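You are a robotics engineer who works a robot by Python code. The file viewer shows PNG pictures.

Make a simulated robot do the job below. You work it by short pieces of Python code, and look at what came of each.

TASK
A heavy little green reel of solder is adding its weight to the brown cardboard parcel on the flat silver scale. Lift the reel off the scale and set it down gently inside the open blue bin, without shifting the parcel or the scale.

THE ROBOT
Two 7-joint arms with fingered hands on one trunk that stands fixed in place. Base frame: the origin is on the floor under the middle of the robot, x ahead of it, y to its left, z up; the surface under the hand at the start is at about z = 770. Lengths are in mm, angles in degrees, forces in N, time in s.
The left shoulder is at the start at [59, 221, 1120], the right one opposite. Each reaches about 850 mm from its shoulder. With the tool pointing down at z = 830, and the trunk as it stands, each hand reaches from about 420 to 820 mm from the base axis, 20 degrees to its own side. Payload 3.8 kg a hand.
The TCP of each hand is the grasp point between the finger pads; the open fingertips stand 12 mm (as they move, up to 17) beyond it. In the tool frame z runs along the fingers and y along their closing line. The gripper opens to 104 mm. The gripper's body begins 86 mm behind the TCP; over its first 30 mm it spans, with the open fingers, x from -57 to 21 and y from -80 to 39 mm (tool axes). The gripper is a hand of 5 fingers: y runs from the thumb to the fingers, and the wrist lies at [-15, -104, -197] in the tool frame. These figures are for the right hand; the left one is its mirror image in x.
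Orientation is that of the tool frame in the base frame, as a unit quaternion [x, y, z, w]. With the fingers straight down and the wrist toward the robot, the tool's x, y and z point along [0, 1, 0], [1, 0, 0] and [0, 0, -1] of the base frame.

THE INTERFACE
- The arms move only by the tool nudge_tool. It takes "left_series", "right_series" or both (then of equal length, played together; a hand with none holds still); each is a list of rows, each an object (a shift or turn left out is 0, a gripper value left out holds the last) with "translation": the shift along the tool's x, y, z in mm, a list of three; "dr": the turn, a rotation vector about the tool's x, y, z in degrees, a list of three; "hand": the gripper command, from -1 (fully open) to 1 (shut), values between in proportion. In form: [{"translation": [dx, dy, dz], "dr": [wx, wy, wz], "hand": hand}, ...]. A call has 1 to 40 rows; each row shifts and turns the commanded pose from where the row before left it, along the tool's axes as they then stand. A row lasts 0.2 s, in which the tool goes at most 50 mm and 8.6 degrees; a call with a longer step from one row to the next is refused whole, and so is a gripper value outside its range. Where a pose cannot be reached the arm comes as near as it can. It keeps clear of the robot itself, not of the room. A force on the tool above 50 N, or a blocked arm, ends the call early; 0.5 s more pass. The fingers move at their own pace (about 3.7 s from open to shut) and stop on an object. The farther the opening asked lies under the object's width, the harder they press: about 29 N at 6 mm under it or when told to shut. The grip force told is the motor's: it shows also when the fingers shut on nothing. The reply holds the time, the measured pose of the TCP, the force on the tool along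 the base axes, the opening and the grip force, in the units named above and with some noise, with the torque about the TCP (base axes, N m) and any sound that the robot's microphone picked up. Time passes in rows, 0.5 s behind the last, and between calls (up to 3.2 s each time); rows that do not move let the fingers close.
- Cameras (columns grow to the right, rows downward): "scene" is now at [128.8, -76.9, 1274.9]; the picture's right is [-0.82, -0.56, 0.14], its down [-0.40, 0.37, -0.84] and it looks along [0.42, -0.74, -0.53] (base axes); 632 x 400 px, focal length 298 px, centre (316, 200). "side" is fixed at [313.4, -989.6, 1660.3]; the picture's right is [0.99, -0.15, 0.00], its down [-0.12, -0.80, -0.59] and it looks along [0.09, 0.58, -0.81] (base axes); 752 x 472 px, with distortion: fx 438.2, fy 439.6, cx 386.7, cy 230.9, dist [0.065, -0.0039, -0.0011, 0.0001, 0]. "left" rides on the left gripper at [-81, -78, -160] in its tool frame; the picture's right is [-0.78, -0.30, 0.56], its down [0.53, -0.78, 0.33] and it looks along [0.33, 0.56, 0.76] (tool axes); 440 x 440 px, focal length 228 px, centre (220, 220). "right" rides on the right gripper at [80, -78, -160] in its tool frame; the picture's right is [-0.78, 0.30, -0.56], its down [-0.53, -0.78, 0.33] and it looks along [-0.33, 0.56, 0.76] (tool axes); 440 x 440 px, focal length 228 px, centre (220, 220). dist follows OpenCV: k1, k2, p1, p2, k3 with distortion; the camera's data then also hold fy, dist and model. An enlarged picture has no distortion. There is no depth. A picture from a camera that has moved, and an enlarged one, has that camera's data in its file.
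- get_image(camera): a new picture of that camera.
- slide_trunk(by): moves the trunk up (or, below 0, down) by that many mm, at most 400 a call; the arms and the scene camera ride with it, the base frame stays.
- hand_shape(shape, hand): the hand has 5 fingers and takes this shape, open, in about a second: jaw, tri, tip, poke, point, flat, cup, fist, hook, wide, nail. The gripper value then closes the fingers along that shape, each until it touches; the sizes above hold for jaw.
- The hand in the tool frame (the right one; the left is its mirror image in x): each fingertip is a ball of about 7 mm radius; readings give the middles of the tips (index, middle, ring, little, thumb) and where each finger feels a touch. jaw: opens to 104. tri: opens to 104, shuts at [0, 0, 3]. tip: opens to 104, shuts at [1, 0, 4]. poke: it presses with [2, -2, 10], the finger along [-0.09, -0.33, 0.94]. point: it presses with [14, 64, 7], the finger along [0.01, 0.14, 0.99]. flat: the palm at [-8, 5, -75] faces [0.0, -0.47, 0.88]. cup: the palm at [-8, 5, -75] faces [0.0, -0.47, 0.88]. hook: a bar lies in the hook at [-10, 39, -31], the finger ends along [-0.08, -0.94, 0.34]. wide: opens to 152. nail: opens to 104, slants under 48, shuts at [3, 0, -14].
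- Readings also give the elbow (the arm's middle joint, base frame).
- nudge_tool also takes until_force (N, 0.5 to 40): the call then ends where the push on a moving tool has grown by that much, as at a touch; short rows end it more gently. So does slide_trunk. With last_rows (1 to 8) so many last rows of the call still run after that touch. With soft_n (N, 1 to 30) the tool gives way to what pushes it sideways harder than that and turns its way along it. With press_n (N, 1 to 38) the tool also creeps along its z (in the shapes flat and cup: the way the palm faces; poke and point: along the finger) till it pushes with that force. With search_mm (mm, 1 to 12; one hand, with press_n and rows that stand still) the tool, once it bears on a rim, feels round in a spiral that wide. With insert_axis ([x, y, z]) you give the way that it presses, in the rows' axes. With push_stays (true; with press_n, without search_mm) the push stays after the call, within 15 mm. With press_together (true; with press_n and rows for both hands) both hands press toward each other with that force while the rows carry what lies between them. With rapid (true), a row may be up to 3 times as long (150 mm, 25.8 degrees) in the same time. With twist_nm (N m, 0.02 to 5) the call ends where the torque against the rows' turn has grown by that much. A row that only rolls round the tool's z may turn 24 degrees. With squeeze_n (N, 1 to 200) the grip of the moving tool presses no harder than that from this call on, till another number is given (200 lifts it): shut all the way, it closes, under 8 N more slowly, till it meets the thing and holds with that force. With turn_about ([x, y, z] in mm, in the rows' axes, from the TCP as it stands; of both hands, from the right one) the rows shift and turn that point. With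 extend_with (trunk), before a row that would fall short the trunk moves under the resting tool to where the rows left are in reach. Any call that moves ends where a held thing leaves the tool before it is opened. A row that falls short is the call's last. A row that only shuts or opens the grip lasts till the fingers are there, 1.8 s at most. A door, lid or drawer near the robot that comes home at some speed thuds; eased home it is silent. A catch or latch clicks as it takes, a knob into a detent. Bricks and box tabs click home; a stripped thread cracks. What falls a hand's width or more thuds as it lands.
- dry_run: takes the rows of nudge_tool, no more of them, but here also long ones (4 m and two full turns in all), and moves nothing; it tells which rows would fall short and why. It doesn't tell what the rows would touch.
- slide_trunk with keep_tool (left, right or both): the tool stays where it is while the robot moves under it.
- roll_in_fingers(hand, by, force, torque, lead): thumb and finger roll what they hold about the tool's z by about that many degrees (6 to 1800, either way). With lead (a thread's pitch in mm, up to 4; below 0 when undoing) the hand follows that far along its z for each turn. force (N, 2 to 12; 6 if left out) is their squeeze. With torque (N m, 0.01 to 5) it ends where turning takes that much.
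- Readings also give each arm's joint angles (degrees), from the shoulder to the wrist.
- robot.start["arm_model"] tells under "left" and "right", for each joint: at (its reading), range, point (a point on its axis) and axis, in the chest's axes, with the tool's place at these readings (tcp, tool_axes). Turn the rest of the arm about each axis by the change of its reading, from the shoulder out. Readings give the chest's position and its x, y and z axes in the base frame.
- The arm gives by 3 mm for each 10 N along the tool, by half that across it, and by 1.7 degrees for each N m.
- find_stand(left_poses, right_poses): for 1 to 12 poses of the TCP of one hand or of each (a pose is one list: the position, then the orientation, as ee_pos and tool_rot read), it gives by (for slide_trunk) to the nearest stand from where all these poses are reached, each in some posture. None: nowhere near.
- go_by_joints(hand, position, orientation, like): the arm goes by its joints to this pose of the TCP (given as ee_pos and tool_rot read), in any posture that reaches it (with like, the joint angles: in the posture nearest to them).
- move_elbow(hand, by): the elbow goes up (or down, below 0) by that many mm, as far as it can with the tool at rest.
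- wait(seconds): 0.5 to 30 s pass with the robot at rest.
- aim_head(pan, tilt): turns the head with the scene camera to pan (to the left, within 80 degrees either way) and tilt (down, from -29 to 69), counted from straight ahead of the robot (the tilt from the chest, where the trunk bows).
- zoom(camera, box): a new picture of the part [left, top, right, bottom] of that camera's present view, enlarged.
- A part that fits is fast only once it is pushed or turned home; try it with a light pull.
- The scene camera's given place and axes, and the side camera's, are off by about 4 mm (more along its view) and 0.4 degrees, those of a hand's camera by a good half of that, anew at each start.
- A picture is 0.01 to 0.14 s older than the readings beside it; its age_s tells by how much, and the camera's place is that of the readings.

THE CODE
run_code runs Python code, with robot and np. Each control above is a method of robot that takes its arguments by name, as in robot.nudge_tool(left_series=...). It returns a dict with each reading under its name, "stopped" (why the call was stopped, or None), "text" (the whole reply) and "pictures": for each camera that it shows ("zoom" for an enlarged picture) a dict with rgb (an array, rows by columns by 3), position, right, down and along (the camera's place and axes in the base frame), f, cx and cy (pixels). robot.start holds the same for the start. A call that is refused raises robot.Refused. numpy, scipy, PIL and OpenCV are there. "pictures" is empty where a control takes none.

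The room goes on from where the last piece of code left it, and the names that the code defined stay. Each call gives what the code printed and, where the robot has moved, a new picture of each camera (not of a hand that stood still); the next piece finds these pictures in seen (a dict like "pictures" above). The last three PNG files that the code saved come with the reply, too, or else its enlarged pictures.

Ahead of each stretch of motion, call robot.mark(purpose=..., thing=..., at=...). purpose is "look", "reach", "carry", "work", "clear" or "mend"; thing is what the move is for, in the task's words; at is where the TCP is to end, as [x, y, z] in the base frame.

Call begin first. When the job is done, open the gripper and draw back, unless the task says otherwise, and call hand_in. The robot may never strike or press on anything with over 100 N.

Request:
begin()

```text
The code runs in /workdir/runs/start0.
time: 0.0
left_ee_pos: [475.1, -50.6, 1059.9]
left_tool_rot: [0.707, 0.707, 0.0, 0.0]
left_ft_force: [-0.5, -0.1, -0.2]
left_ft_torque: [0.0, -0.01, -0.01]
left_width: 103.6
left_gripper_force: 0.0
left_shape: jaw
left_fingertips: [[-6.4, 58.5, 2.8], [10.3, 59.6, 3.8], [27.6, 59.9, 0.8], [43.0, 57.3, -18.8], [0.0, -59.5, 2.2]]
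left_joint angles: [90.9, 10.0, -58.7, 104.6, 46.7, -115.2, 71.5]
left_elbow: [351.9, 247.7, 1091.9]
right_ee_pos: [352.1, -432.1, 1091.3]
right_tool_rot: [0.707, 0.708, -0.001, 0.0]
right_ft_force: [-0.7, 0.7, 0.1]
right_ft_torque: [-0.01, 0.02, 0.0]
right_width: 103.9
right_gripper_force: 0.0
right_shape: jaw
right_fingertips: [[6.4, 58.3, 2.7], [-11.7, 58.7, 4.0], [-27.8, 58.6, -0.1], [-42.9, 56.9, -18.9], [-0.2, -59.5, 2.8]]
right_joint angles: [64.0, 133.3, -38.2, 125.3, 120.0, -57.4, 5.0]
right_elbow: [-81.1, -445.7, 1249.9]
trunk travel left (down, up): [-201.0, 256.0]
chest position: [19.7, 0.3, 1126.8]
chest axes: [[0.9853, 0.0002, -0.1711], [-0.0002, 1.0, 0.0001], [0.1711, -0.0001, 0.9853]]
head pan, tilt: [-55.9, 26.6]
at 0 s; pictures: scene, right, left, side
```

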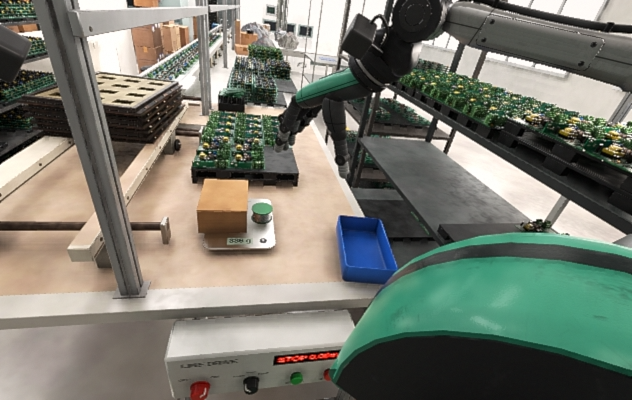

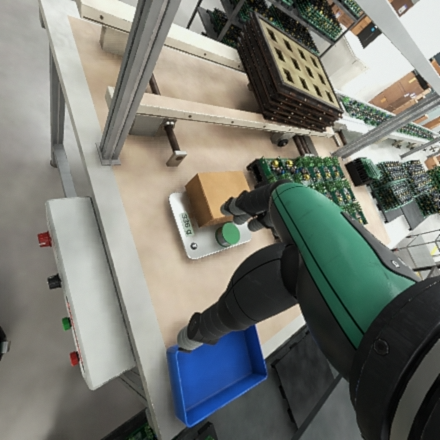

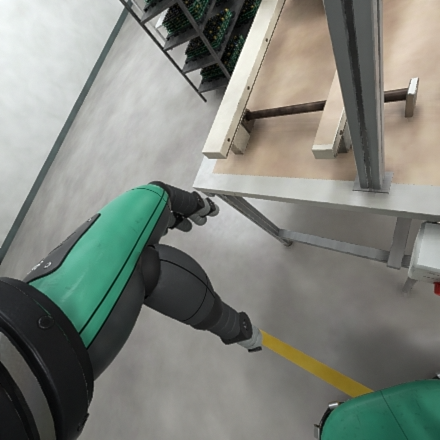

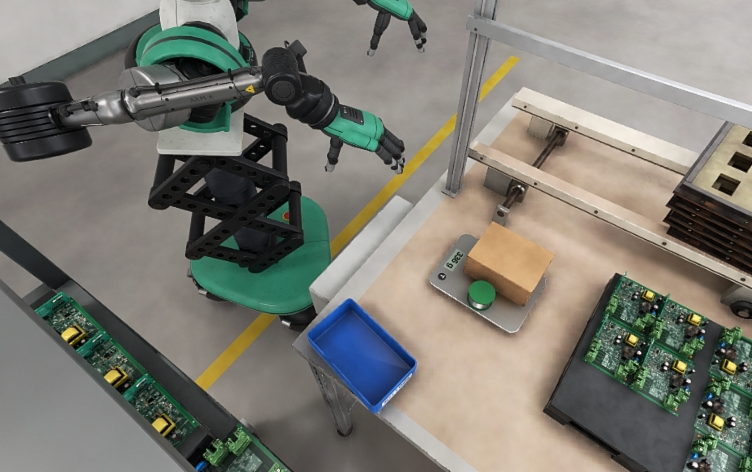

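```python
import numpy as np, json
from PIL import Image
S=robot.start
print(S.keys())
for k,v in S['pictures'].items():
    print(k,{a:b for a,b in v.items() if a!='rgb'})
print(S['arm_model'])
Z={}
def zm(name,cam,box):
    r=robot.zoom(camera=cam,box=box); p=r['pictures']['zoom']; Z[name]=p
    Image.fromarray(p['rgb']).save(name+'.png'); print(name,p['rgb'].shape,{a:b for a,b in p.items() if a!='rgb'})
zm('s1','side',[420,210,570,345])
zm('c1','scene',[185,165,295,265])
zm('r1','right',[160,160,270,270])
```

```text
dict_keys(['stopped', 'text', 'time', 'left_ee_pos', 'left_tool_rot', 'left_ft_force', 'left_ft_torque', 'left_width', 'left_gripper_force', 'left_shape', 'left_fingertips', 'left_joint angles', 'left_elbow', 'right_ee_pos', 'right_tool_rot', 'right_ft_force', 'right_ft_torque', 'right_width', 'right_gripper_force', 'right_shape', 'right_fingertips', 'right_joint angles', 'right_elbow', 'trunk travel left (down, up)', 'chest position', 'chest axes', 'head pan, tilt', 'pictures', 'arm_model'])
scene {'position': array([ 128.8,  -76.9, 1274.9]), 'right': array([-0.8155, -0.5612,  0.1416]), 'down': array([-0.4003,  0.3702, -0.8383]), 'along': array([ 0.418 , -0.7403, -0.5265]), 'f': 298.3, 'cx': 316.0, 'cy': 200.0, 'age_s': 0.09}
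right {'position': array([ 275.1, -352.4, 1251.2]), 'right': array([ 0.2974, -0.7759,  0.5563]), 'down': array([-0.7767, -0.5355, -0.3315]), 'along': array([ 0.5551, -0.3336, -0.7619]), 'f': 228.2, 'cx': 220.0, 'cy': 220.0, 'age_s': 0.11}
left {'position': array([ 397.4, -130.2, 1219.5]), 'right': array([-0.2949, -0.7773, -0.5558]), 'down': array([-0.777 ,  0.5336, -0.3339]), 'along': array([ 0.5561,  0.3333, -0.7613]), 'f': 228.2, 'cx': 220.0, 'cy': 220.0, 'age_s': 0.106}
side {'position': array([ 313.4, -989.6, 1660.3]), 'right': array([ 0.9886, -0.1506,  0.    ]), 'down': array([-0.1221, -0.8013, -0.5857]), 'along': array([ 0.0882,  0.579 , -0.8105]), 'f': 438.2, 'cx': 386.7, 'cy': 230.9, 'fy': 439.6, 'dist': array([ 0.065 , -0.0039, -0.0011,  0.0001,  0.    ]), 'model': 'radial', 'age_s': 0.098}
{'left': {'at': [90.9, 9.99, -58.73, 104.61, 46.72, -115.17, 71.47], 'range': [[-66.0, 170.0], [-23.0, 147.0], [-147.0, 147.0], [2.0, 144.0], [-164.0, 164.0], [-115.0, 115.0], [-172.0, 172.0]], 'point': [[39.7, 152.2, 0.2], [39.7, 221.2, 0.2], [126.0, 236.4, 1.6], [331.4, 247.0, 20.2], [348.8, 155.6, 77.1], [323.7, -35.8, 188.7], [363.8, -35.8, 151.1]], 'axis': [[0.0, -1.0, 0.0001], [-0.0159, 0.0001, 0.9999], [-0.9847, -0.1735, -0.0156], [0.1036, -0.5114, -0.8531], [0.1129, 0.8582, -0.5007], [-0.6484, -0.3183, -0.6916], [-0.7294, -0.0005, 0.6841]], 'slides': [False, False, False, False, False, False, False], 'tcp': [460.3, -50.7, 12.2], 'tool_axes': [[-0.0006, 1.0, 0.0001], [0.9853, 0.0006, 0.1709], [0.1709, 0.0002, -0.9853]]}, 'right': {'at': [64.02, 133.28, -38.18, 125.27, 120.02, -57.36, 5.0], 'range': [[-66.0, 170.0], [-23.0, 147.0], [-147.0, 147.0], [2.0, 144.0], [-164.0, 164.0], [-115.0, 115.0], [-172.0, 172.0]], 'point': [[39.7, -152.0, 0.2], [39.7, -221.0, 0.3], [-14.3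, -284.8, 26.6], [-118.1, -446.1, 103.0], [-18.7, -463.1, 144.4], [197.0, -446.5, 198.6], [237.1, -446.5, 161.0]], 'axis': [[0.0, -1.0, 0.0001], [-0.4378, -0.0001, -0.8991], [-0.6163, -0.728, 0.3002], [-0.2439, 0.539, 0.8063], [0.9672, 0.0744, 0.2428], [0.0607, -0.9961, 0.0637], [0.7293, 0.0007, -0.6841]], 'slides': [False, False, False, False, False, False, False], 'tcp': [333.6, -431.4, 22.1], 'tool_axes': [[-0.001, 1.0, -0.0001], [0.9853, 0.001, 0.1708], [0.1708, 0.0001, -0.9853]]}}
s1 (472, 752, 3) {'position': array([ 313.4, -989.6, 1660.3]), 'right': array([ 0.9886, -0.1506,  0.    ]), 'down': array([-0.1221, -0.8013, -0.5857]), 'along': array([ 0.0882,  0.579 , -0.8105]), 'f': 1541.1, 'cx': -1.2, 'cy': 73.0, 'age_s': 0.098}
c1 (400, 632, 3) {'position': array([ 128.8,  -76.9, 1274.9]), 'right': array([-0.8155, -0.5612,  0.1416]), 'down': array([-0.4003,  0.3702, -0.8383]), 'along': array([ 0.418 , -0.7403, -0.5265]), 'f': 1193.4, 'cx': 620.0, 'cy': 140.0, 'age_s': 0.09}
r1 (440, 440, 3) {'position': array([ 275.1, -352.4, 1251.2]), 'right': array([ 0.2974, -0.7759,  0.5563]), 'down': array([-0.7767, -0.5355, -0.3315]), 'along': array([ 0.5551, -0.3336, -0.7619]), 'f': 912.7, 'cx': 240.0, 'cy': 240.0, 'age_s': 0.11}
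at 0 s; pictures: s1.png, c1.png, r1.png
```

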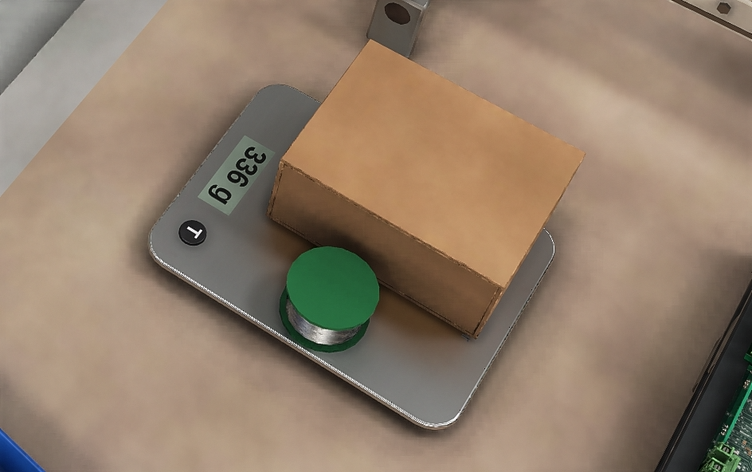

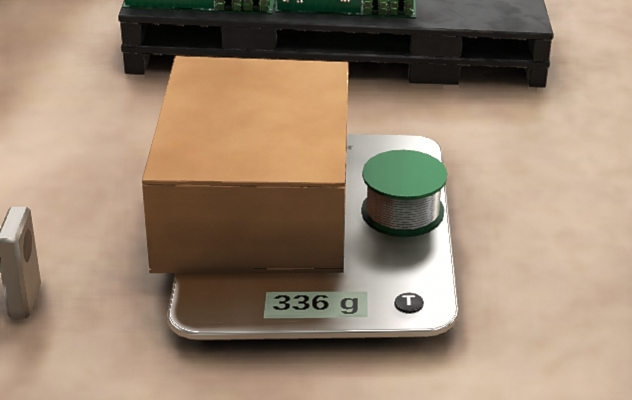

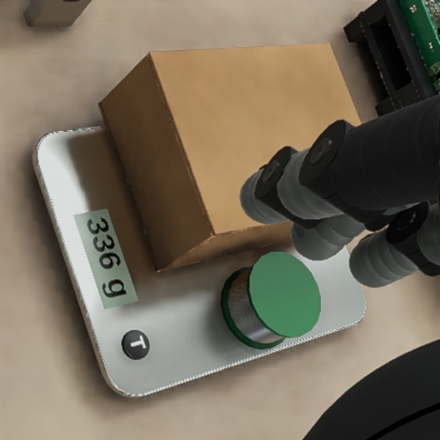

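```python
def ray(p,u,v):
    d=p['along']+p['right']*(u-p['cx'])/p['f']+p['down']*(v-p['cy'])/p.get('fy',p['f'])
    return np.array(p['position'],float),d/np.linalg.norm(d)
def tri(*obs):
    A=np.zeros((3,3));b=np.zeros(3);rs=[]
    for n,u,v in obs:
        o,d=ray(Z[n],u,v);M=np.eye(3)-np.outer(d,d);A+=M;b+=M@o;rs.append((o,M))
    x=np.linalg.solve(A,b)
    return x.round(1),[round(float(np.linalg.norm(M@(x-o))),1) for o,M in rs]
def onz(n,u,v,z):
    o,d=ray(Z[n],u,v);return (o+d*(z-o[2])/d[2]).round(1)
def proj(p,x):
    d=np.array(x)-p['position'];z=d@p['along']
    return np.array([p['cx']+p['f']*(d@p['right'])/z,p['cy']+p.get('fy',p['f'])*(d@p['down'])/z])
print('reel top',tri(('s1',333,288),('c1',405,173),('r1',284,294)))
print('T',tri(('s1',192,232),('c1',409,301),('r1',136,344)))
print('box near right top',tri(('s1',281,160),('c1',346,184),('r1',214,233)))
print('box near left top',tri(('s1',371,40),('c1',143,182),('r1',151,53)))
print('box far left top',tri(('s1',585,154),('c1',175,57),('r1',330,43)))
print('box far right top',tri(('s1',502,287),('c1',349,62)))
print('box near right bot',tri(('s1',270,218),('c1',344,272),('r1',159,271)))
zm('s2','side',[295,285,430,425])
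zm('c2','scene',[320,200,415,295])
zm('r2','right',[155,315,280,440])
```

```text
reel top (array([ 577.9, -582.2,  815.7]), [6.2, 5.0, 2.5])
T (array([ 508.6, -514.4,  786.3]), [5.7, 4.9, 2.9])
box near right top (array([ 559.7, -508.6,  851.7]), [5.7, 5.2, 2.1])
box near left top (array([ 641.9, -428.2,  851.2]), [6.6, 5.4, 3.5])
box far left top (array([ 747.5, -534. ,  851.8]), [6.2, 5.5, 3.3])
box far right top (array([ 665.1, -613.5,  851.8]), [5.5, 5.5])
box near right bot (array([ 561.6, -510.5,  782.3]), [6.8, 6.0, 3.1])
s2 (472, 752, 3) {'position': array([ 313.4, -989.6, 1660.3]), 'right': array([ 0.9886, -0.1506,  0.    ]), 'down': array([-0.1221, -0.8013, -0.5857]), 'along': array([ 0.0882,  0.579 , -0.8105]), 'f': 1501.4, 'cx': 458.3, 'cy': -184.3, 'age_s': 0.098}
c2 (400, 632, 3) {'position': array([ 128.8,  -76.9, 1274.9]), 'right': array([-0.8155, -0.5612,  0.1416]), 'down': array([-0.4003,  0.3702, -0.8383]), 'along': array([ 0.418 , -0.7403, -0.5265]), 'f': 1256.2, 'cx': 99.2, 'cy': 0.0, 'age_s': 0.09}
r2 (440, 440, 3) {'position': array([ 275.1, -352.4, 1251.2]), 'right': array([ 0.2974, -0.7759,  0.5563]), 'down': array([-0.7767, -0.5355, -0.3315]), 'along': array([ 0.5551, -0.3336, -0.7619]), 'f': 803.2, 'cx': 228.8, 'cy': -334.4, 'age_s': 0.11}
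at 0 s; pictures: s2.png, c2.png, r2.png
```

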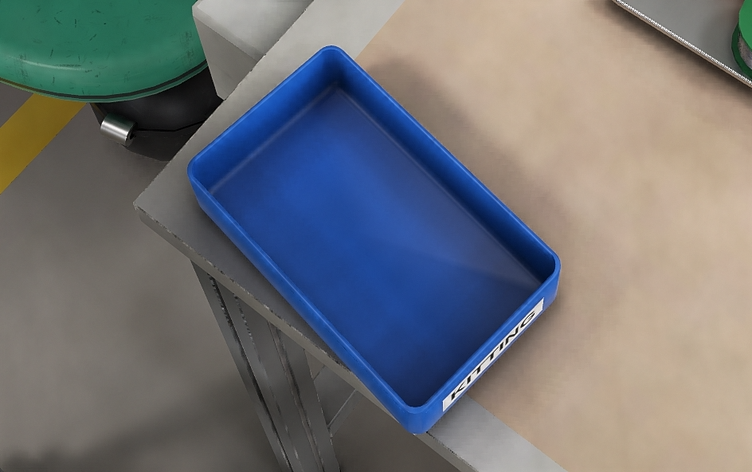

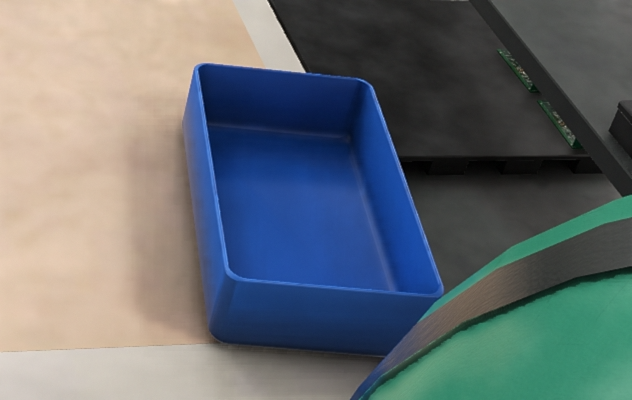

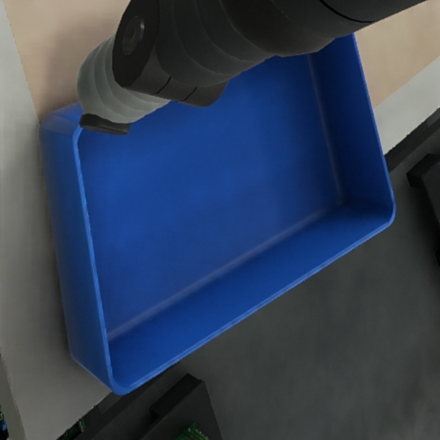

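```python
print('A',tri(('s2',331,46),('c2',230,277)))
print('B',tri(('s2',189,168),('c2',441,294),('r2',119,392)))
print('C',tri(('s2',412,410),('c2',369,81),('r2',393,219)))
print('D',tri(('s2',560,262),('c2',198,65)))
print('floor C',tri(('c2',352,137),('r2',343,203)))
print('floor B',tri(('s2',208,192),('r2',103,338)))
for n,pts in dict(s1=[(286,288),(380,288),(333,246),(333,330)],c1=[(362,173),(448,173),(405,149),(405,197)],r1=[(247,290),(321,298),(277,251),(292,338)]).items():
    P=[onz(n,*p,816) for p in pts];print(n,P,np.linalg.norm(P[0]-P[1]),np.linalg.norm(P[2]-P[3]),np.mean(P,0))
zm('s3','side',[455,268,510,322])
zm('c3','scene',[240,193,285,233])
zm('r3','right',[200,207,255,262])
```

```text
A (array([ 295.4, -550.4,  814.4]), [4.7, 4.7])
B (array([ 203.3, -619.9,  817.1]), [5.7, 6.1, 3.5])
C (array([ 315.3, -775.8,  817.3]), [5.9, 5.6, 2.1])
D (array([ 409.7, -707.6,  814.5]), [6.0, 6.0])
floor C (array([ 316.6, -796.5,  751.9]), [1.8, 1.8])
floor B (array([ 216.5, -622.9,  789.8]), [0.6, 0.6])
s1 [array([ 555.1, -574. ,  816. ]), array([ 612.1, -582.7,  816. ]), array([ 591.7, -549.9,  816. ]), array([ 575.8, -605.9,  816. ])] 57.66012486979196 58.213486409937715 [ 583.675 -578.125  816.   ]
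c1 [array([ 590. , -558.3,  816. ]), array([ 551. , -599.5,  816. ]), array([ 590.6, -600. ,  816. ]), array([ 551.9, -558.6,  816. ])] 56.73129647734135 56.671421369152206 [ 570.875 -579.1    816.   ]
r1 [array([ 563.9, -559.3,  816. ]), array([ 590.8, -611.3,  816. ]), array([ 601.7, -569.9,  816. ]), array([ 552.8, -599.8,  816. ])] 58.545794041929256 57.316838712545966 [ 577.3   -585.075  816.   ]
s3 (472, 752, 3) {'position': array([ 313.4, -989.6, 1660.3]), 'right': array([ 0.9886, -0.1506,  0.    ]), 'down': array([-0.1221, -0.8013, -0.5857]), 'along': array([ 0.0882,  0.579 , -0.8105]), 'f': 3850.4, 'cx': -461.8, 'cy': -323.7, 'age_s': 0.098}
c3 (400, 632, 3) {'position': array([ 128.8,  -76.9, 1274.9]), 'right': array([-0.8155, -0.5612,  0.1416]), 'down': array([-0.4003,  0.3702, -0.8383]), 'along': array([ 0.418 , -0.7403, -0.5265]), 'f': 2983.4, 'cx': 851.0, 'cy': 70.0, 'age_s': 0.09}
r3 (440, 440, 3) {'position': array([ 275.1, -352.4, 1251.2]), 'right': array([ 0.2974, -0.7759,  0.5563]), 'down': array([-0.7767, -0.5355, -0.3315]), 'along': array([ 0.5551, -0.3336, -0.7619]), 'f': 1825.5, 'cx': 160.0, 'cy': 104.0, 'age_s': 0.11}
at 0 s; pictures: s3.png, c3.png, r3.png
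```

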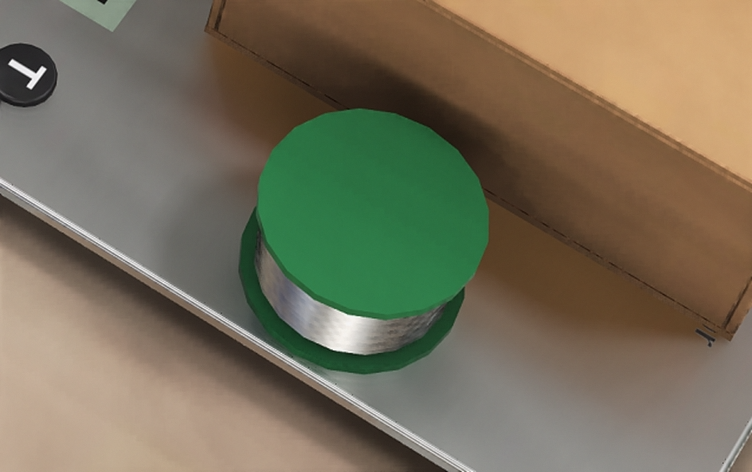

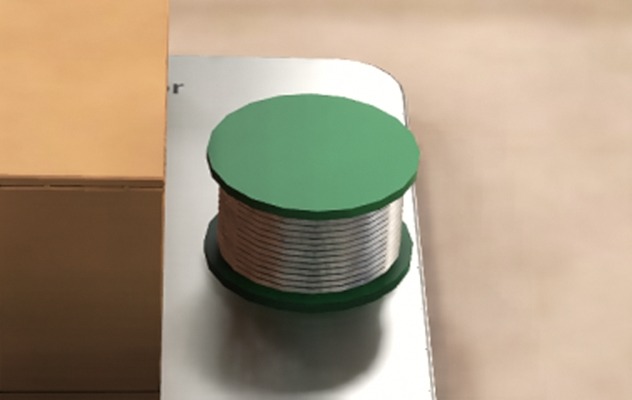

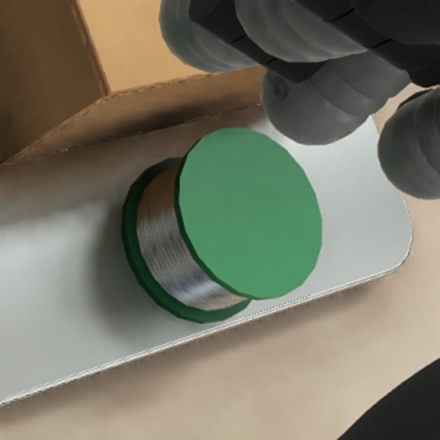

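```python
from scipy.spatial.transform import Rotation as R, Slerp
zm('sF','side',[0,0,752,472])
zm('cF','scene',[230,0,632,260])
zm('sH','side',[300,95,430,190])
def Ryaw(a):
    return R.from_euler('z',a,degrees=True)*R.from_matrix(np.array([[0,1,0],[1,0,0],[0,0,-1]]).T)
def rows_from(p0,r0,poses,hands=None):
    rows=[];p=np.array(p0,float);r=r0
    for i,(q,s) in enumerate(poses):
        row={'translation':[float(v) for v in r.inv().apply(np.array(q,float)-p)],'dr':[float(v) for v in (r.inv()*s).as_rotvec(degrees=True)]}
        if hands is not None and hands[i] is not None: row['hand']=float(hands[i])
        rows.append(row);p=np.array(q,float);r=s
    return rows
p0=np.array(S['right_ee_pos']);r0=R.from_quat(S['right_tool_rot'])
poses=[([578,-582,900],Ryaw(-45)),([578,-582,804],Ryaw(-45)),([572,-588,880],Ryaw(-45)),([316,-656,880],Ryaw(-54)),([316,-656,792],Ryaw(-54)),([316,-656,930],Ryaw(-54))]
d=robot.dry_run(right_series=rows_from(p0,r0,poses));print(d['text'])
```

```text
sF (472, 752, 3) {'position': array([ 313.4, -989.6, 1660.3]), 'right': array([ 0.9886, -0.1506,  0.    ]), 'down': array([-0.1221, -0.8013, -0.5857]), 'along': array([ 0.0882,  0.579 , -0.8105]), 'f': 447.0, 'cx': 385.7, 'cy': 230.4, 'age_s': 0.098}
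cF (400, 632, 3) {'position': array([ 128.8,  -76.9, 1274.9]), 'right': array([-0.8155, -0.5612,  0.1416]), 'down': array([-0.4003,  0.3702, -0.8383]), 'along': array([ 0.418 , -0.7403, -0.5265]), 'f': 459.0, 'cx': 145.8, 'cy': 307.7, 'age_s': 0.09}
sH (472, 752, 3) {'position': array([ 313.4, -989.6, 1660.3]), 'right': array([ 0.9886, -0.1506,  0.    ]), 'down': array([-0.1221, -0.8013, -0.5857]), 'along': array([ 0.0882,  0.579 , -0.8105]), 'f': 2201.2, 'cx': 484.2, 'cy': 675.5, 'age_s': 0.098}
every row is in reach
right fingertips at the last pose, as now bent (base frame): [[355.0, -699.0, 927.0], [342.0, -709.0, 926.0], [328.0, -719.0, 930.0], [315.0, -727.0, 949.0], [282.0, -607.0, 928.0]]
at 0 s; pictures: scene, side, sF.png, cF.png, sH.png
```

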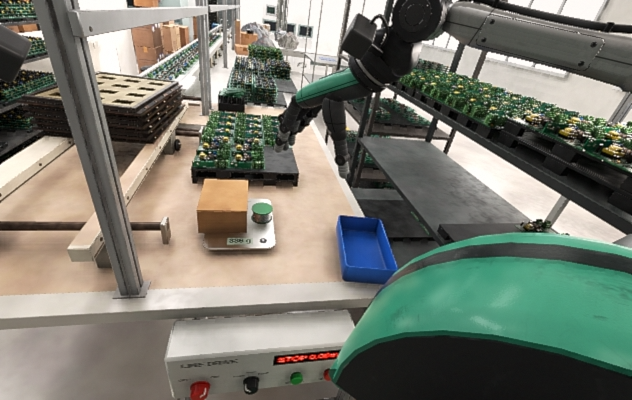

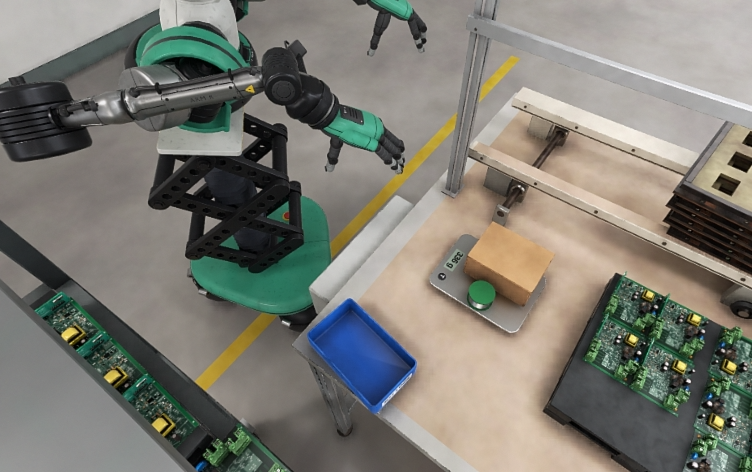

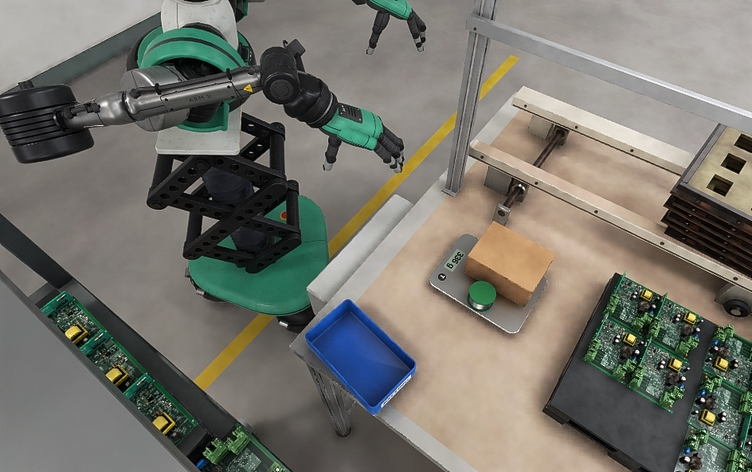

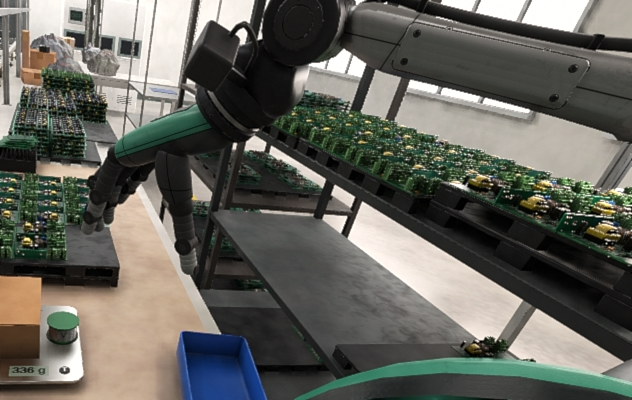

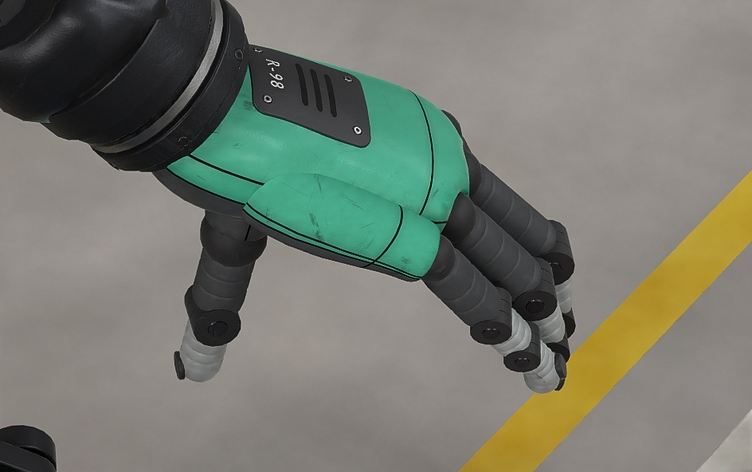

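```python
def plane(n,a,b):
    o,d1=ray(Z[n],*a);_,d2=ray(Z[n],*b);nn=np.cross(d1,d2);return o,nn/np.linalg.norm(nn)
o,nn=plane('cF',(265,130),(632,330))
for uv in [(68,281),(288,467)]:
    oo,d=ray(Z['sF'],*uv);t=((o-oo)@nn)/(d@nn);print('shelf edge',(oo+t*d).round())
print('post',onz('sF',452,192,770))
for z in (1200,1300,1400,1500): print(z,onz('sF',0,280,z),onz('sF',188,472,z),onz('sF',0,222,z))
Rr=r0.as_matrix()
for t in S['right_fingertips']:
    x=p0+Rr@np.array(t);print(x.round(),proj(Z['sH'],x).round(),proj(Z['cF'],x).round(),proj(Z['r1'],x).round())
```

```text
shelf edge [ -88. -609. 1100.]
shelf edge [ 217. -896. 1099.]
post [ 600.7 -257.   770. ]
1200 [ -95.8 -663.6 1200. ] [ 143.9 -902.8 1200. ] [-125.6 -572.8 1200. ]
1300 [  -6.9 -734.4 1300. ] [ 180.7 -921.7 1300. ] [ -30.2 -663.3 1300. ]
1400 [  82.  -805.3 1400. ] [ 217.5 -940.5 1400. ] [  65.1 -753.9 1400. ]
1500 [ 170.9 -876.1 1500. ] [ 254.4 -959.4 1500. ] [ 160.5 -844.4 1500. ]
[ 410. -426. 1089.] [514. 320.] [ 87. 225.] [267. 191.]
[ 411. -444. 1087.] [524. 358.] [ 98. 222.] [319. 232.]
[ 411. -460. 1091.] [531. 383.] [108. 215.] [376. 260.]
[ 409. -475. 1110.] [534. 377.] [120. 196.] [471. 274.]
[ 293. -432. 1089.] [191. 369.] [188. 264.] [108. 713.]
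at 0 s; pictures: none, as the robot has not moved
```

```python
def hv(w): return 1-2*w/104
def ease(n):
    t=np.arange(1,n+1)/n; return 0.5-0.5*np.cos(np.pi*t)
def bez(P,s):
    P=[np.array(p,float) for p in P]
    while len(P)>1: P=[(1-s)*a+s*b for a,b in zip(P[:-1],P[1:])]
    return P[0]
def bez_arc(P,ss):
    T=np.linspace(0,1,400);X=np.array([bez(P,t) for t in T]);L=np.r_[0,np.cumsum(np.linalg.norm(np.diff(X,axis=0),axis=1))]
    return [bez(P,np.interp(s*L[-1],L,T)) for s in ss]
def show(r):
    print('stopped',r['stopped'])
    print('\n'.join(l for l in r['text'].split('\n') if not l.startswith('left')))
pre=np.array([578,-582,880.])
robot.mark(purpose='reach',thing='green reel of solder',at=[578,-582,804])
r=robot.hand_shape(shape='tri',hand='right');show(r)
ss=ease(14)
pts=bez_arc([p0,[480,-520,1060],[578,-582,990],pre],ss)
sl=Slerp([0,1],R.concatenate([r0,Ryaw(-45)]))
poses=[(p,sl(min(1,s*1.1))) for p,s in zip(pts,ss)]
rows=rows_from(p0,r0,poses,[hv(104-16*min(1,s*1.3)) for s in ss])
r=robot.nudge_tool(right_series=rows);show(r)
cp,cr=poses[-1]
```

```text
stopped None
time: 0.9
right_ee_pos: [352.0, -432.2, 1091.3]
right_tool_rot: [0.707, 0.707, -0.001, 0.0]
right_ft_force: [0.0, 1.0, 0.7]
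right_ft_torque: [0.01, 0.01, 0.0]
right_width: 102.2
right_gripper_force: 0.1
right_shape: tri
right_fingertips: [[9.0, 57.9, 3.0], [-9.3, 59.2, 3.9], [-25.0, -8.3, -49.9], [-36.6, -8.8, -56.0], [-0.2, -59.5, 2.8]]
right_joint angles: [64.0, 133.3, -38.2, 125.3, 120.0, -57.4, 5.0]
right_elbow: [-81.1, -445.7, 1249.9]
trunk travel left (down, up): [-201.0, 256.0]
chest position: [19.6, 0.3, 1126.8]
chest axes: [[0.9853, 0.0, -0.171], [0.0, 1.0, 0.0001], [0.171, -0.0001, 0.9853]]
head pan, tilt: [-55.9, 26.6]
stopped None
time: 4.2
right_ee_pos: [578.2, -581.7, 880.1]
right_tool_rot: [0.924, 0.383, -0.001, -0.002]
right_ft_force: [0.0, -0.1, 0.3]
right_ft_torque: [-0.03, 0.01, 0.0]
right_width: 89.2
right_gripper_force: 0.0
right_shape: tri
right_fingertips: [[8.9, 51.3, 4.2], [-9.1, 51.1, 4.0], [-25.4, -7.4, -55.3], [-35.8, -8.1, -61.4], [-0.5, -52.1, 3.4]]
right_joint angles: [-35.7, 126.3, 8.6, 74.8, 92.5, -35.6, 63.0]
right_elbow: [205.0, -451.6, 1224.1]
right joints allow a turn about the tool's z of: [70.0, -70.0]
trunk travel left (down, up): [-201.0, 256.0]
chest position: [19.8, 0.3, 1126.7]
chest axes: [[0.9852, 0.0, -0.1713], [0.0, 1.0, 0.0001], [0.1713, -0.0001, 0.9852]]
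head pan, tilt: [-55.9, 26.6]
at 4 s; pictures: scene, right, side
```

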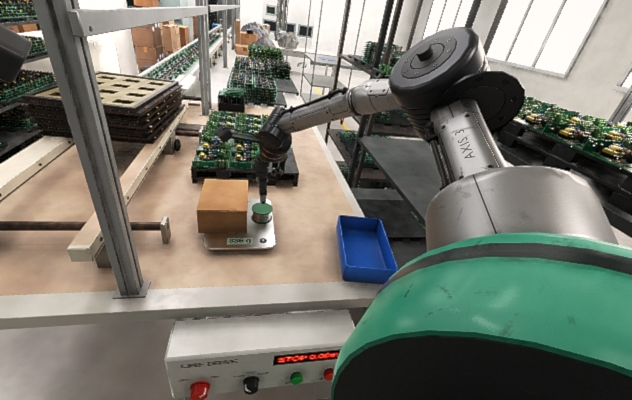

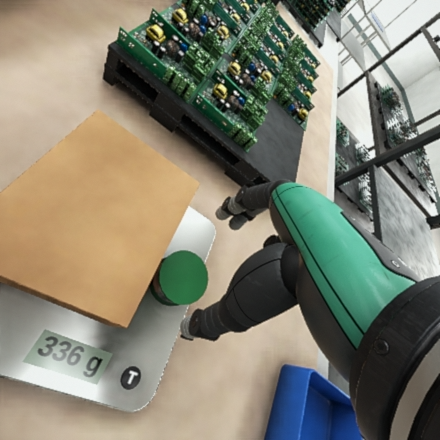

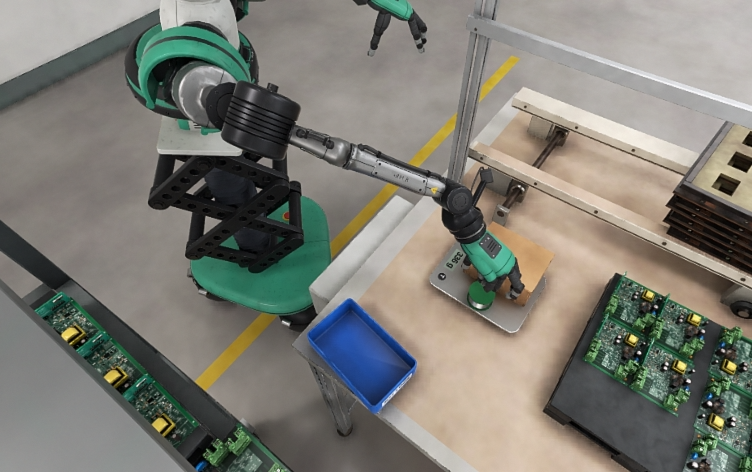

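```python
rpre=r
zm('r4','right',[90,170,310,400])
zm('c4','scene',[225,160,295,235])
zm('s4','side',[450,245,540,325])
Rr=R.from_quat(r['right_tool_rot']).as_matrix()
for t in r['right_fingertips']:
    x=np.array(r['right_ee_pos'])+Rr@np.array(t);print(x.round(),[proj(Z[n],x).round() for n in ('r4','c4','s4')])
print([proj(Z[n],[578,-582,816]).round() for n in ('r4','c4','s4')])
```

```text
r4 (440, 440, 3) {'position': array([ 580.5, -472. , 1041.1]), 'right': array([-0.3392, -0.7598,  0.5547]), 'down': array([-0.9277,  0.1722, -0.3314]), 'along': array([ 0.1564, -0.6269, -0.7632]), 'f': 436.5, 'cx': 258.3, 'cy': 95.7, 'age_s': 0.1}
c4 (400, 632, 3) {'position': array([ 128.9,  -76.9, 1274.8]), 'right': array([-0.8156, -0.5611,  0.1417]), 'down': array([-0.4004,  0.3703, -0.8382]), 'along': array([ 0.4178, -0.7403, -0.5266]), 'f': 1591.2, 'cx': 614.7, 'cy': 213.3, 'age_s': 0.113}
s4 (472, 752, 3) {'position': array([ 313.4, -989.6, 1660.3]), 'right': array([ 0.9886, -0.1506,  0.    ]), 'down': array([-0.1221, -0.8013, -0.5857]), 'along': array([ 0.0882,  0.579 , -0.8105]), 'f': 2600.8, 'cx': -262.6, 'cy': -83.3, 'age_s': 0.088}
[ 621. -612.  876.] [array([260.,  83.]), array([306.,  95.]), array([466., 268.])]
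[ 608. -624.  876.] [array([287., 102.]), array([341.,  96.]), array([441., 306.])]
[ 555. -595.  935.] [array([381., 202.]), array([388.,  46.]), array([295., 161.])]
[ 547. -601.  942.] [array([415., 215.]), array([412.,  36.]), array([280., 172.])]
[ 541. -545.  877.] [array([200., 303.]), array([331., 203.]), array([188., 130.])]
[array([185., 201.]), array([322., 248.]), array([289., 290.])]
at 4 s; pictures: r4.png, c4.png, s4.png
```

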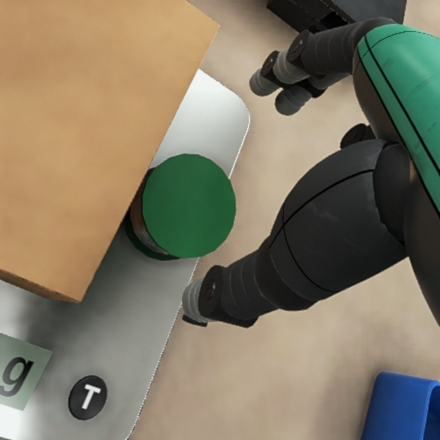

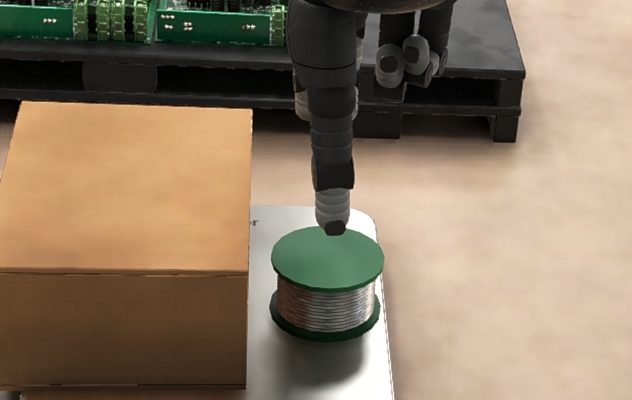

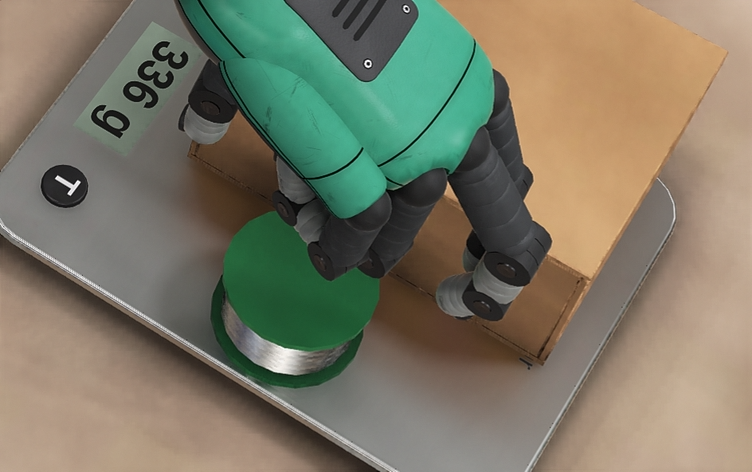

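```python
print('reel',tri(('s4',287,285),('c4',326,246),('r4',189,205)))
print('reel hand cams',tri(('r4',189,205),('r1',284,294)))
print('T',tri(('s4',65-14.5,185+6.5),('r4',88,396),('c1',409-1.5,301-8)))
print('T hand',tri(('r4',88,396),('r1',136,344)))
print('box far right top',tri(('s4',591-14.5,279+6.5),('r4',219,26),('c4',251,98)))
print('box near right top',tri(('r4',81,300),('c4',246,261)))
print('box near right bot',tri(('s4',189-14.5,154+6.5),('c4',244,379)))
```

```text
reel (array([ 575.7, -581.8,  819.4]), [1.0, 0.7, 0.4])
reel hand cams (array([ 575.2, -582.9,  818.4]), [0.4, 0.4])
T (array([ 507.2, -515. ,  788.8]), [1.0, 1.3, 0.9])
T hand (array([ 507.3, -516.5,  788.2]), [0.1, 0.1])
box far right top (array([ 662.9, -614.9,  855.6]), [1.4, 0.7, 0.8])
box near right top (array([ 558. , -510.4,  852.8]), [0.9, 0.9])
box near right bot (array([ 557.3, -507.5,  787.1]), [1.3, 1.3])
at 4 s; pictures: none, as the robot has not moved
```

```python
g=np.array([575.5,-582,807.])
robot.mark(purpose='reach',thing='green reel of solder',at=g.tolist())
ss=ease(7)
poses=[(np.r_[cp[:2]+(g[:2]-cp[:2])*min(1,2*s),cp[2]+(g[2]-cp[2])*s],cr) for s in ss]
r=robot.nudge_tool(right_series=rows_from(cp,cr,poses,[hv(88-10*s) for s in ss]));show(r)
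cp,cr=poses[-1]
zm('r5','right',[110,130,330,370])
zm('c5','scene',[225,170,295,245])
zm('s5','side',[440,255,530,335])
```

```text
stopped None
time: 6.2
right_ee_pos: [575.7, -582.6, 807.0]
right_tool_rot: [0.924, 0.383, -0.001, -0.002]
right_ft_force: [-0.6, 0.3, 0.5]
right_ft_torque: [-0.03, -0.01, -0.01]
right_width: 77.8
right_gripper_force: 0.0
right_shape: tri
right_fingertips: [[9.0, 46.1, 3.7], [-9.8, 45.6, 3.9], [-25.4, -7.4, -55.3], [-37.3, -7.5, -61.3], [0.3, -47.0, 3.0]]
right_joint angles: [-48.0, 127.9, 9.9, 71.9, 87.6, -27.6, 72.0]
right_elbow: [228.2, -447.6, 1195.5]
right joints allow a turn about the tool's z of: [50.0, -10.0]
trunk travel left (down, up): [-201.0, 256.0]
chest position: [19.8, 0.3, 1126.7]
chest axes: [[0.9852, 0.0, -0.1713], [0.0, 1.0, 0.0001], [0.1713, -0.0001, 0.9852]]
head pan, tilt: [-55.9, 26.6]
r5 (440, 440, 3) {'position': array([ 576.3, -471.2,  967.3]), 'right': array([-0.3381, -0.7604,  0.5546]), 'down': array([-0.928 ,  0.1715, -0.3306]), 'along': array([ 0.1563, -0.6265, -0.7636]), 'f': 418.3, 'cx': 220.0, 'cy': 165.0, 'age_s': 0.112}
c5 (400, 632, 3) {'position': array([ 128.9,  -76.9, 1274.8]), 'right': array([-0.8156, -0.561 ,  0.1417]), 'down': array([-0.4004,  0.3703, -0.8382]), 'along': array([ 0.4178, -0.7403, -0.5266]), 'f': 1591.2, 'cx': 614.7, 'cy': 160.0, 'age_s': 0.092}
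s5 (472, 752, 3) {'position': array([ 313.4, -989.6, 1660.3]), 'right': array([ 0.9886, -0.1506,  0.    ]), 'down': array([-0.1221, -0.8013, -0.5857]), 'along': array([ 0.0882,  0.579 , -0.8105]), 'f': 2600.8, 'cx': -204.0, 'cy': -142.1, 'age_s': 0.1}
at 6 s; pictures: scene, right, side, r5.png, c5.png, s5.png
```

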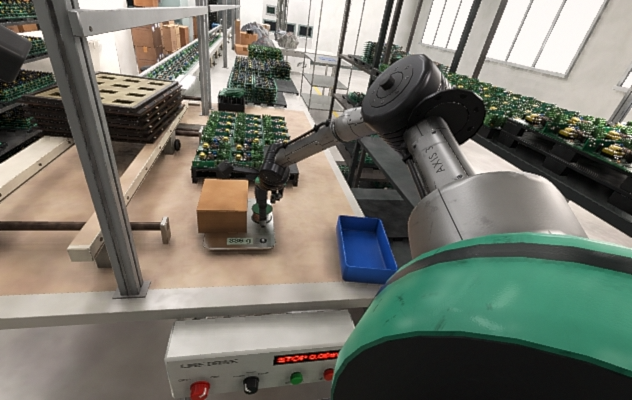

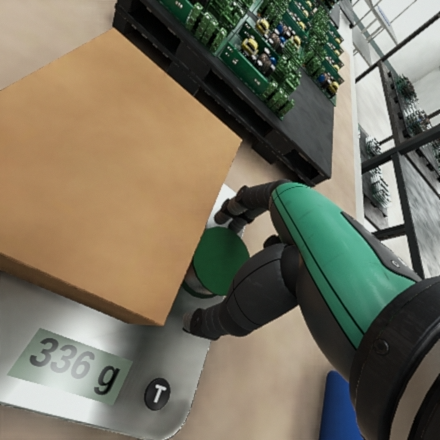

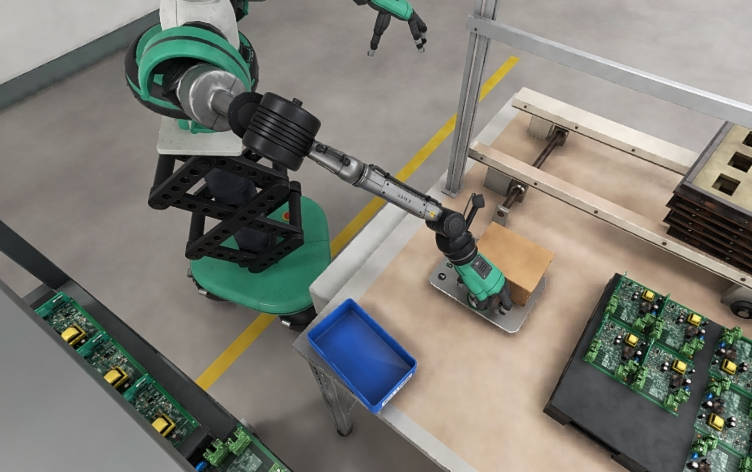

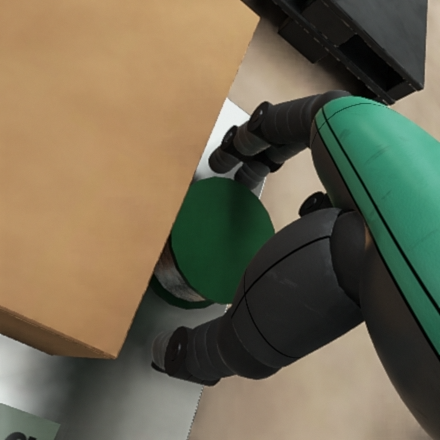

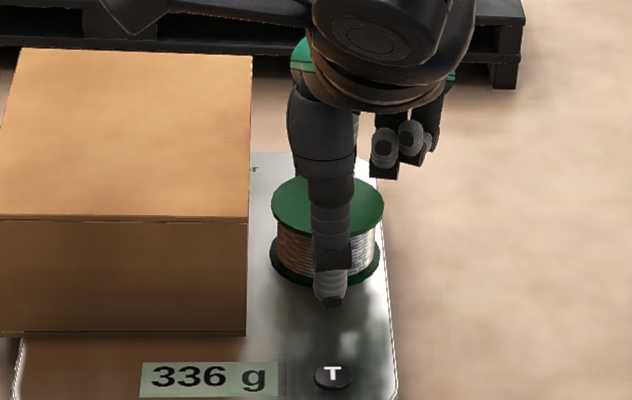

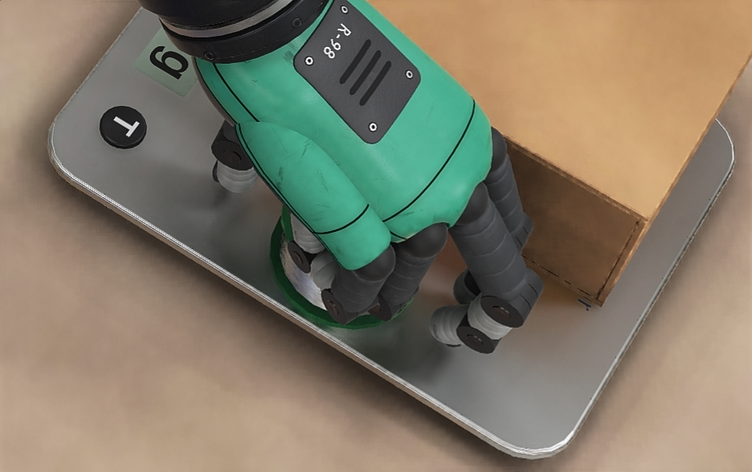

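```python
r=robot.nudge_tool(right_series=[{'hand':1},{}],squeeze_n=16);show(r)
zm('r6','right',[110,130,330,370])
zm('c6','scene',[225,170,295,245])
zm('s6','side',[440,255,530,335])
```

```text
stopped None
time: 8.9
right_ee_pos: [575.2, -582.4, 806.9]
right_tool_rot: [0.924, 0.383, -0.001, -0.003]
right_ft_force: [-0.4, -0.6, -0.7]
right_mean force: [-0.07, -0.12, -0.14]
right_ft_torque: [0.02, 0.01, -0.01]
right_width: 48.6
right_gripper_force: 16.2
right_shape: tri
right_fingertips: [[8.6, 29.6, 4.4], [-7.4, 29.9, 2.7], [-24.7, -5.9, -64.4], [-37.6, -5.4, -70.2], [0.4, -34.1, 2.5]]
right_touch: [[7.7, 26.0, 4.2], [-9.3, 26.4, 3.3], -, -, [0.8, -29.0, 3.3]]
right_joint angles: [-47.8, 127.8, 9.8, 72.2, 87.5, -27.7, 72.1]
right_elbow: [226.9, -448.9, 1192.8]
right joints allow a turn about the tool's z of: [50.0, -10.0]
trunk travel left (down, up): [-201.0, 256.0]
chest position: [20.1, -0.0, 1126.7]
chest axes: [[0.9852, 0.0001, -0.1716], [0.0, 1.0, 0.0004], [0.1716, -0.0004, 0.9852]]
head pan, tilt: [-55.9, 26.6]
r6 (440, 440, 3) {'position': array([ 576. , -471.1,  967.3]), 'right': array([-0.3379, -0.7608,  0.5541]), 'down': array([-0.9283,  0.1724, -0.3294]), 'along': array([ 0.1551, -0.6257, -0.7645]), 'f': 418.3, 'cx': 220.0, 'cy': 165.0, 'age_s': 0.089}
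c6 (400, 632, 3) {'position': array([ 129.3,  -77.2, 1274.7]), 'right': array([-0.8155, -0.5611,  0.1418]), 'down': array([-0.4007,  0.3705, -0.838 ]), 'along': array([ 0.4176, -0.7402, -0.527 ]), 'f': 1591.2, 'cx': 614.7, 'cy': 160.0, 'age_s': 0.102}
s6 (472, 752, 3) {'position': array([ 313.4, -989.6, 1660.3]), 'right': array([ 0.9886, -0.1506,  0.    ]), 'down': array([-0.1221, -0.8013, -0.5857]), 'along': array([ 0.0882,  0.579 , -0.8105]), 'f': 2600.8, 'cx': -204.0, 'cy': -142.1, 'age_s': 0.11}
at 9 s; pictures: scene, right, side, r6.png, c6.png, s6.png
```

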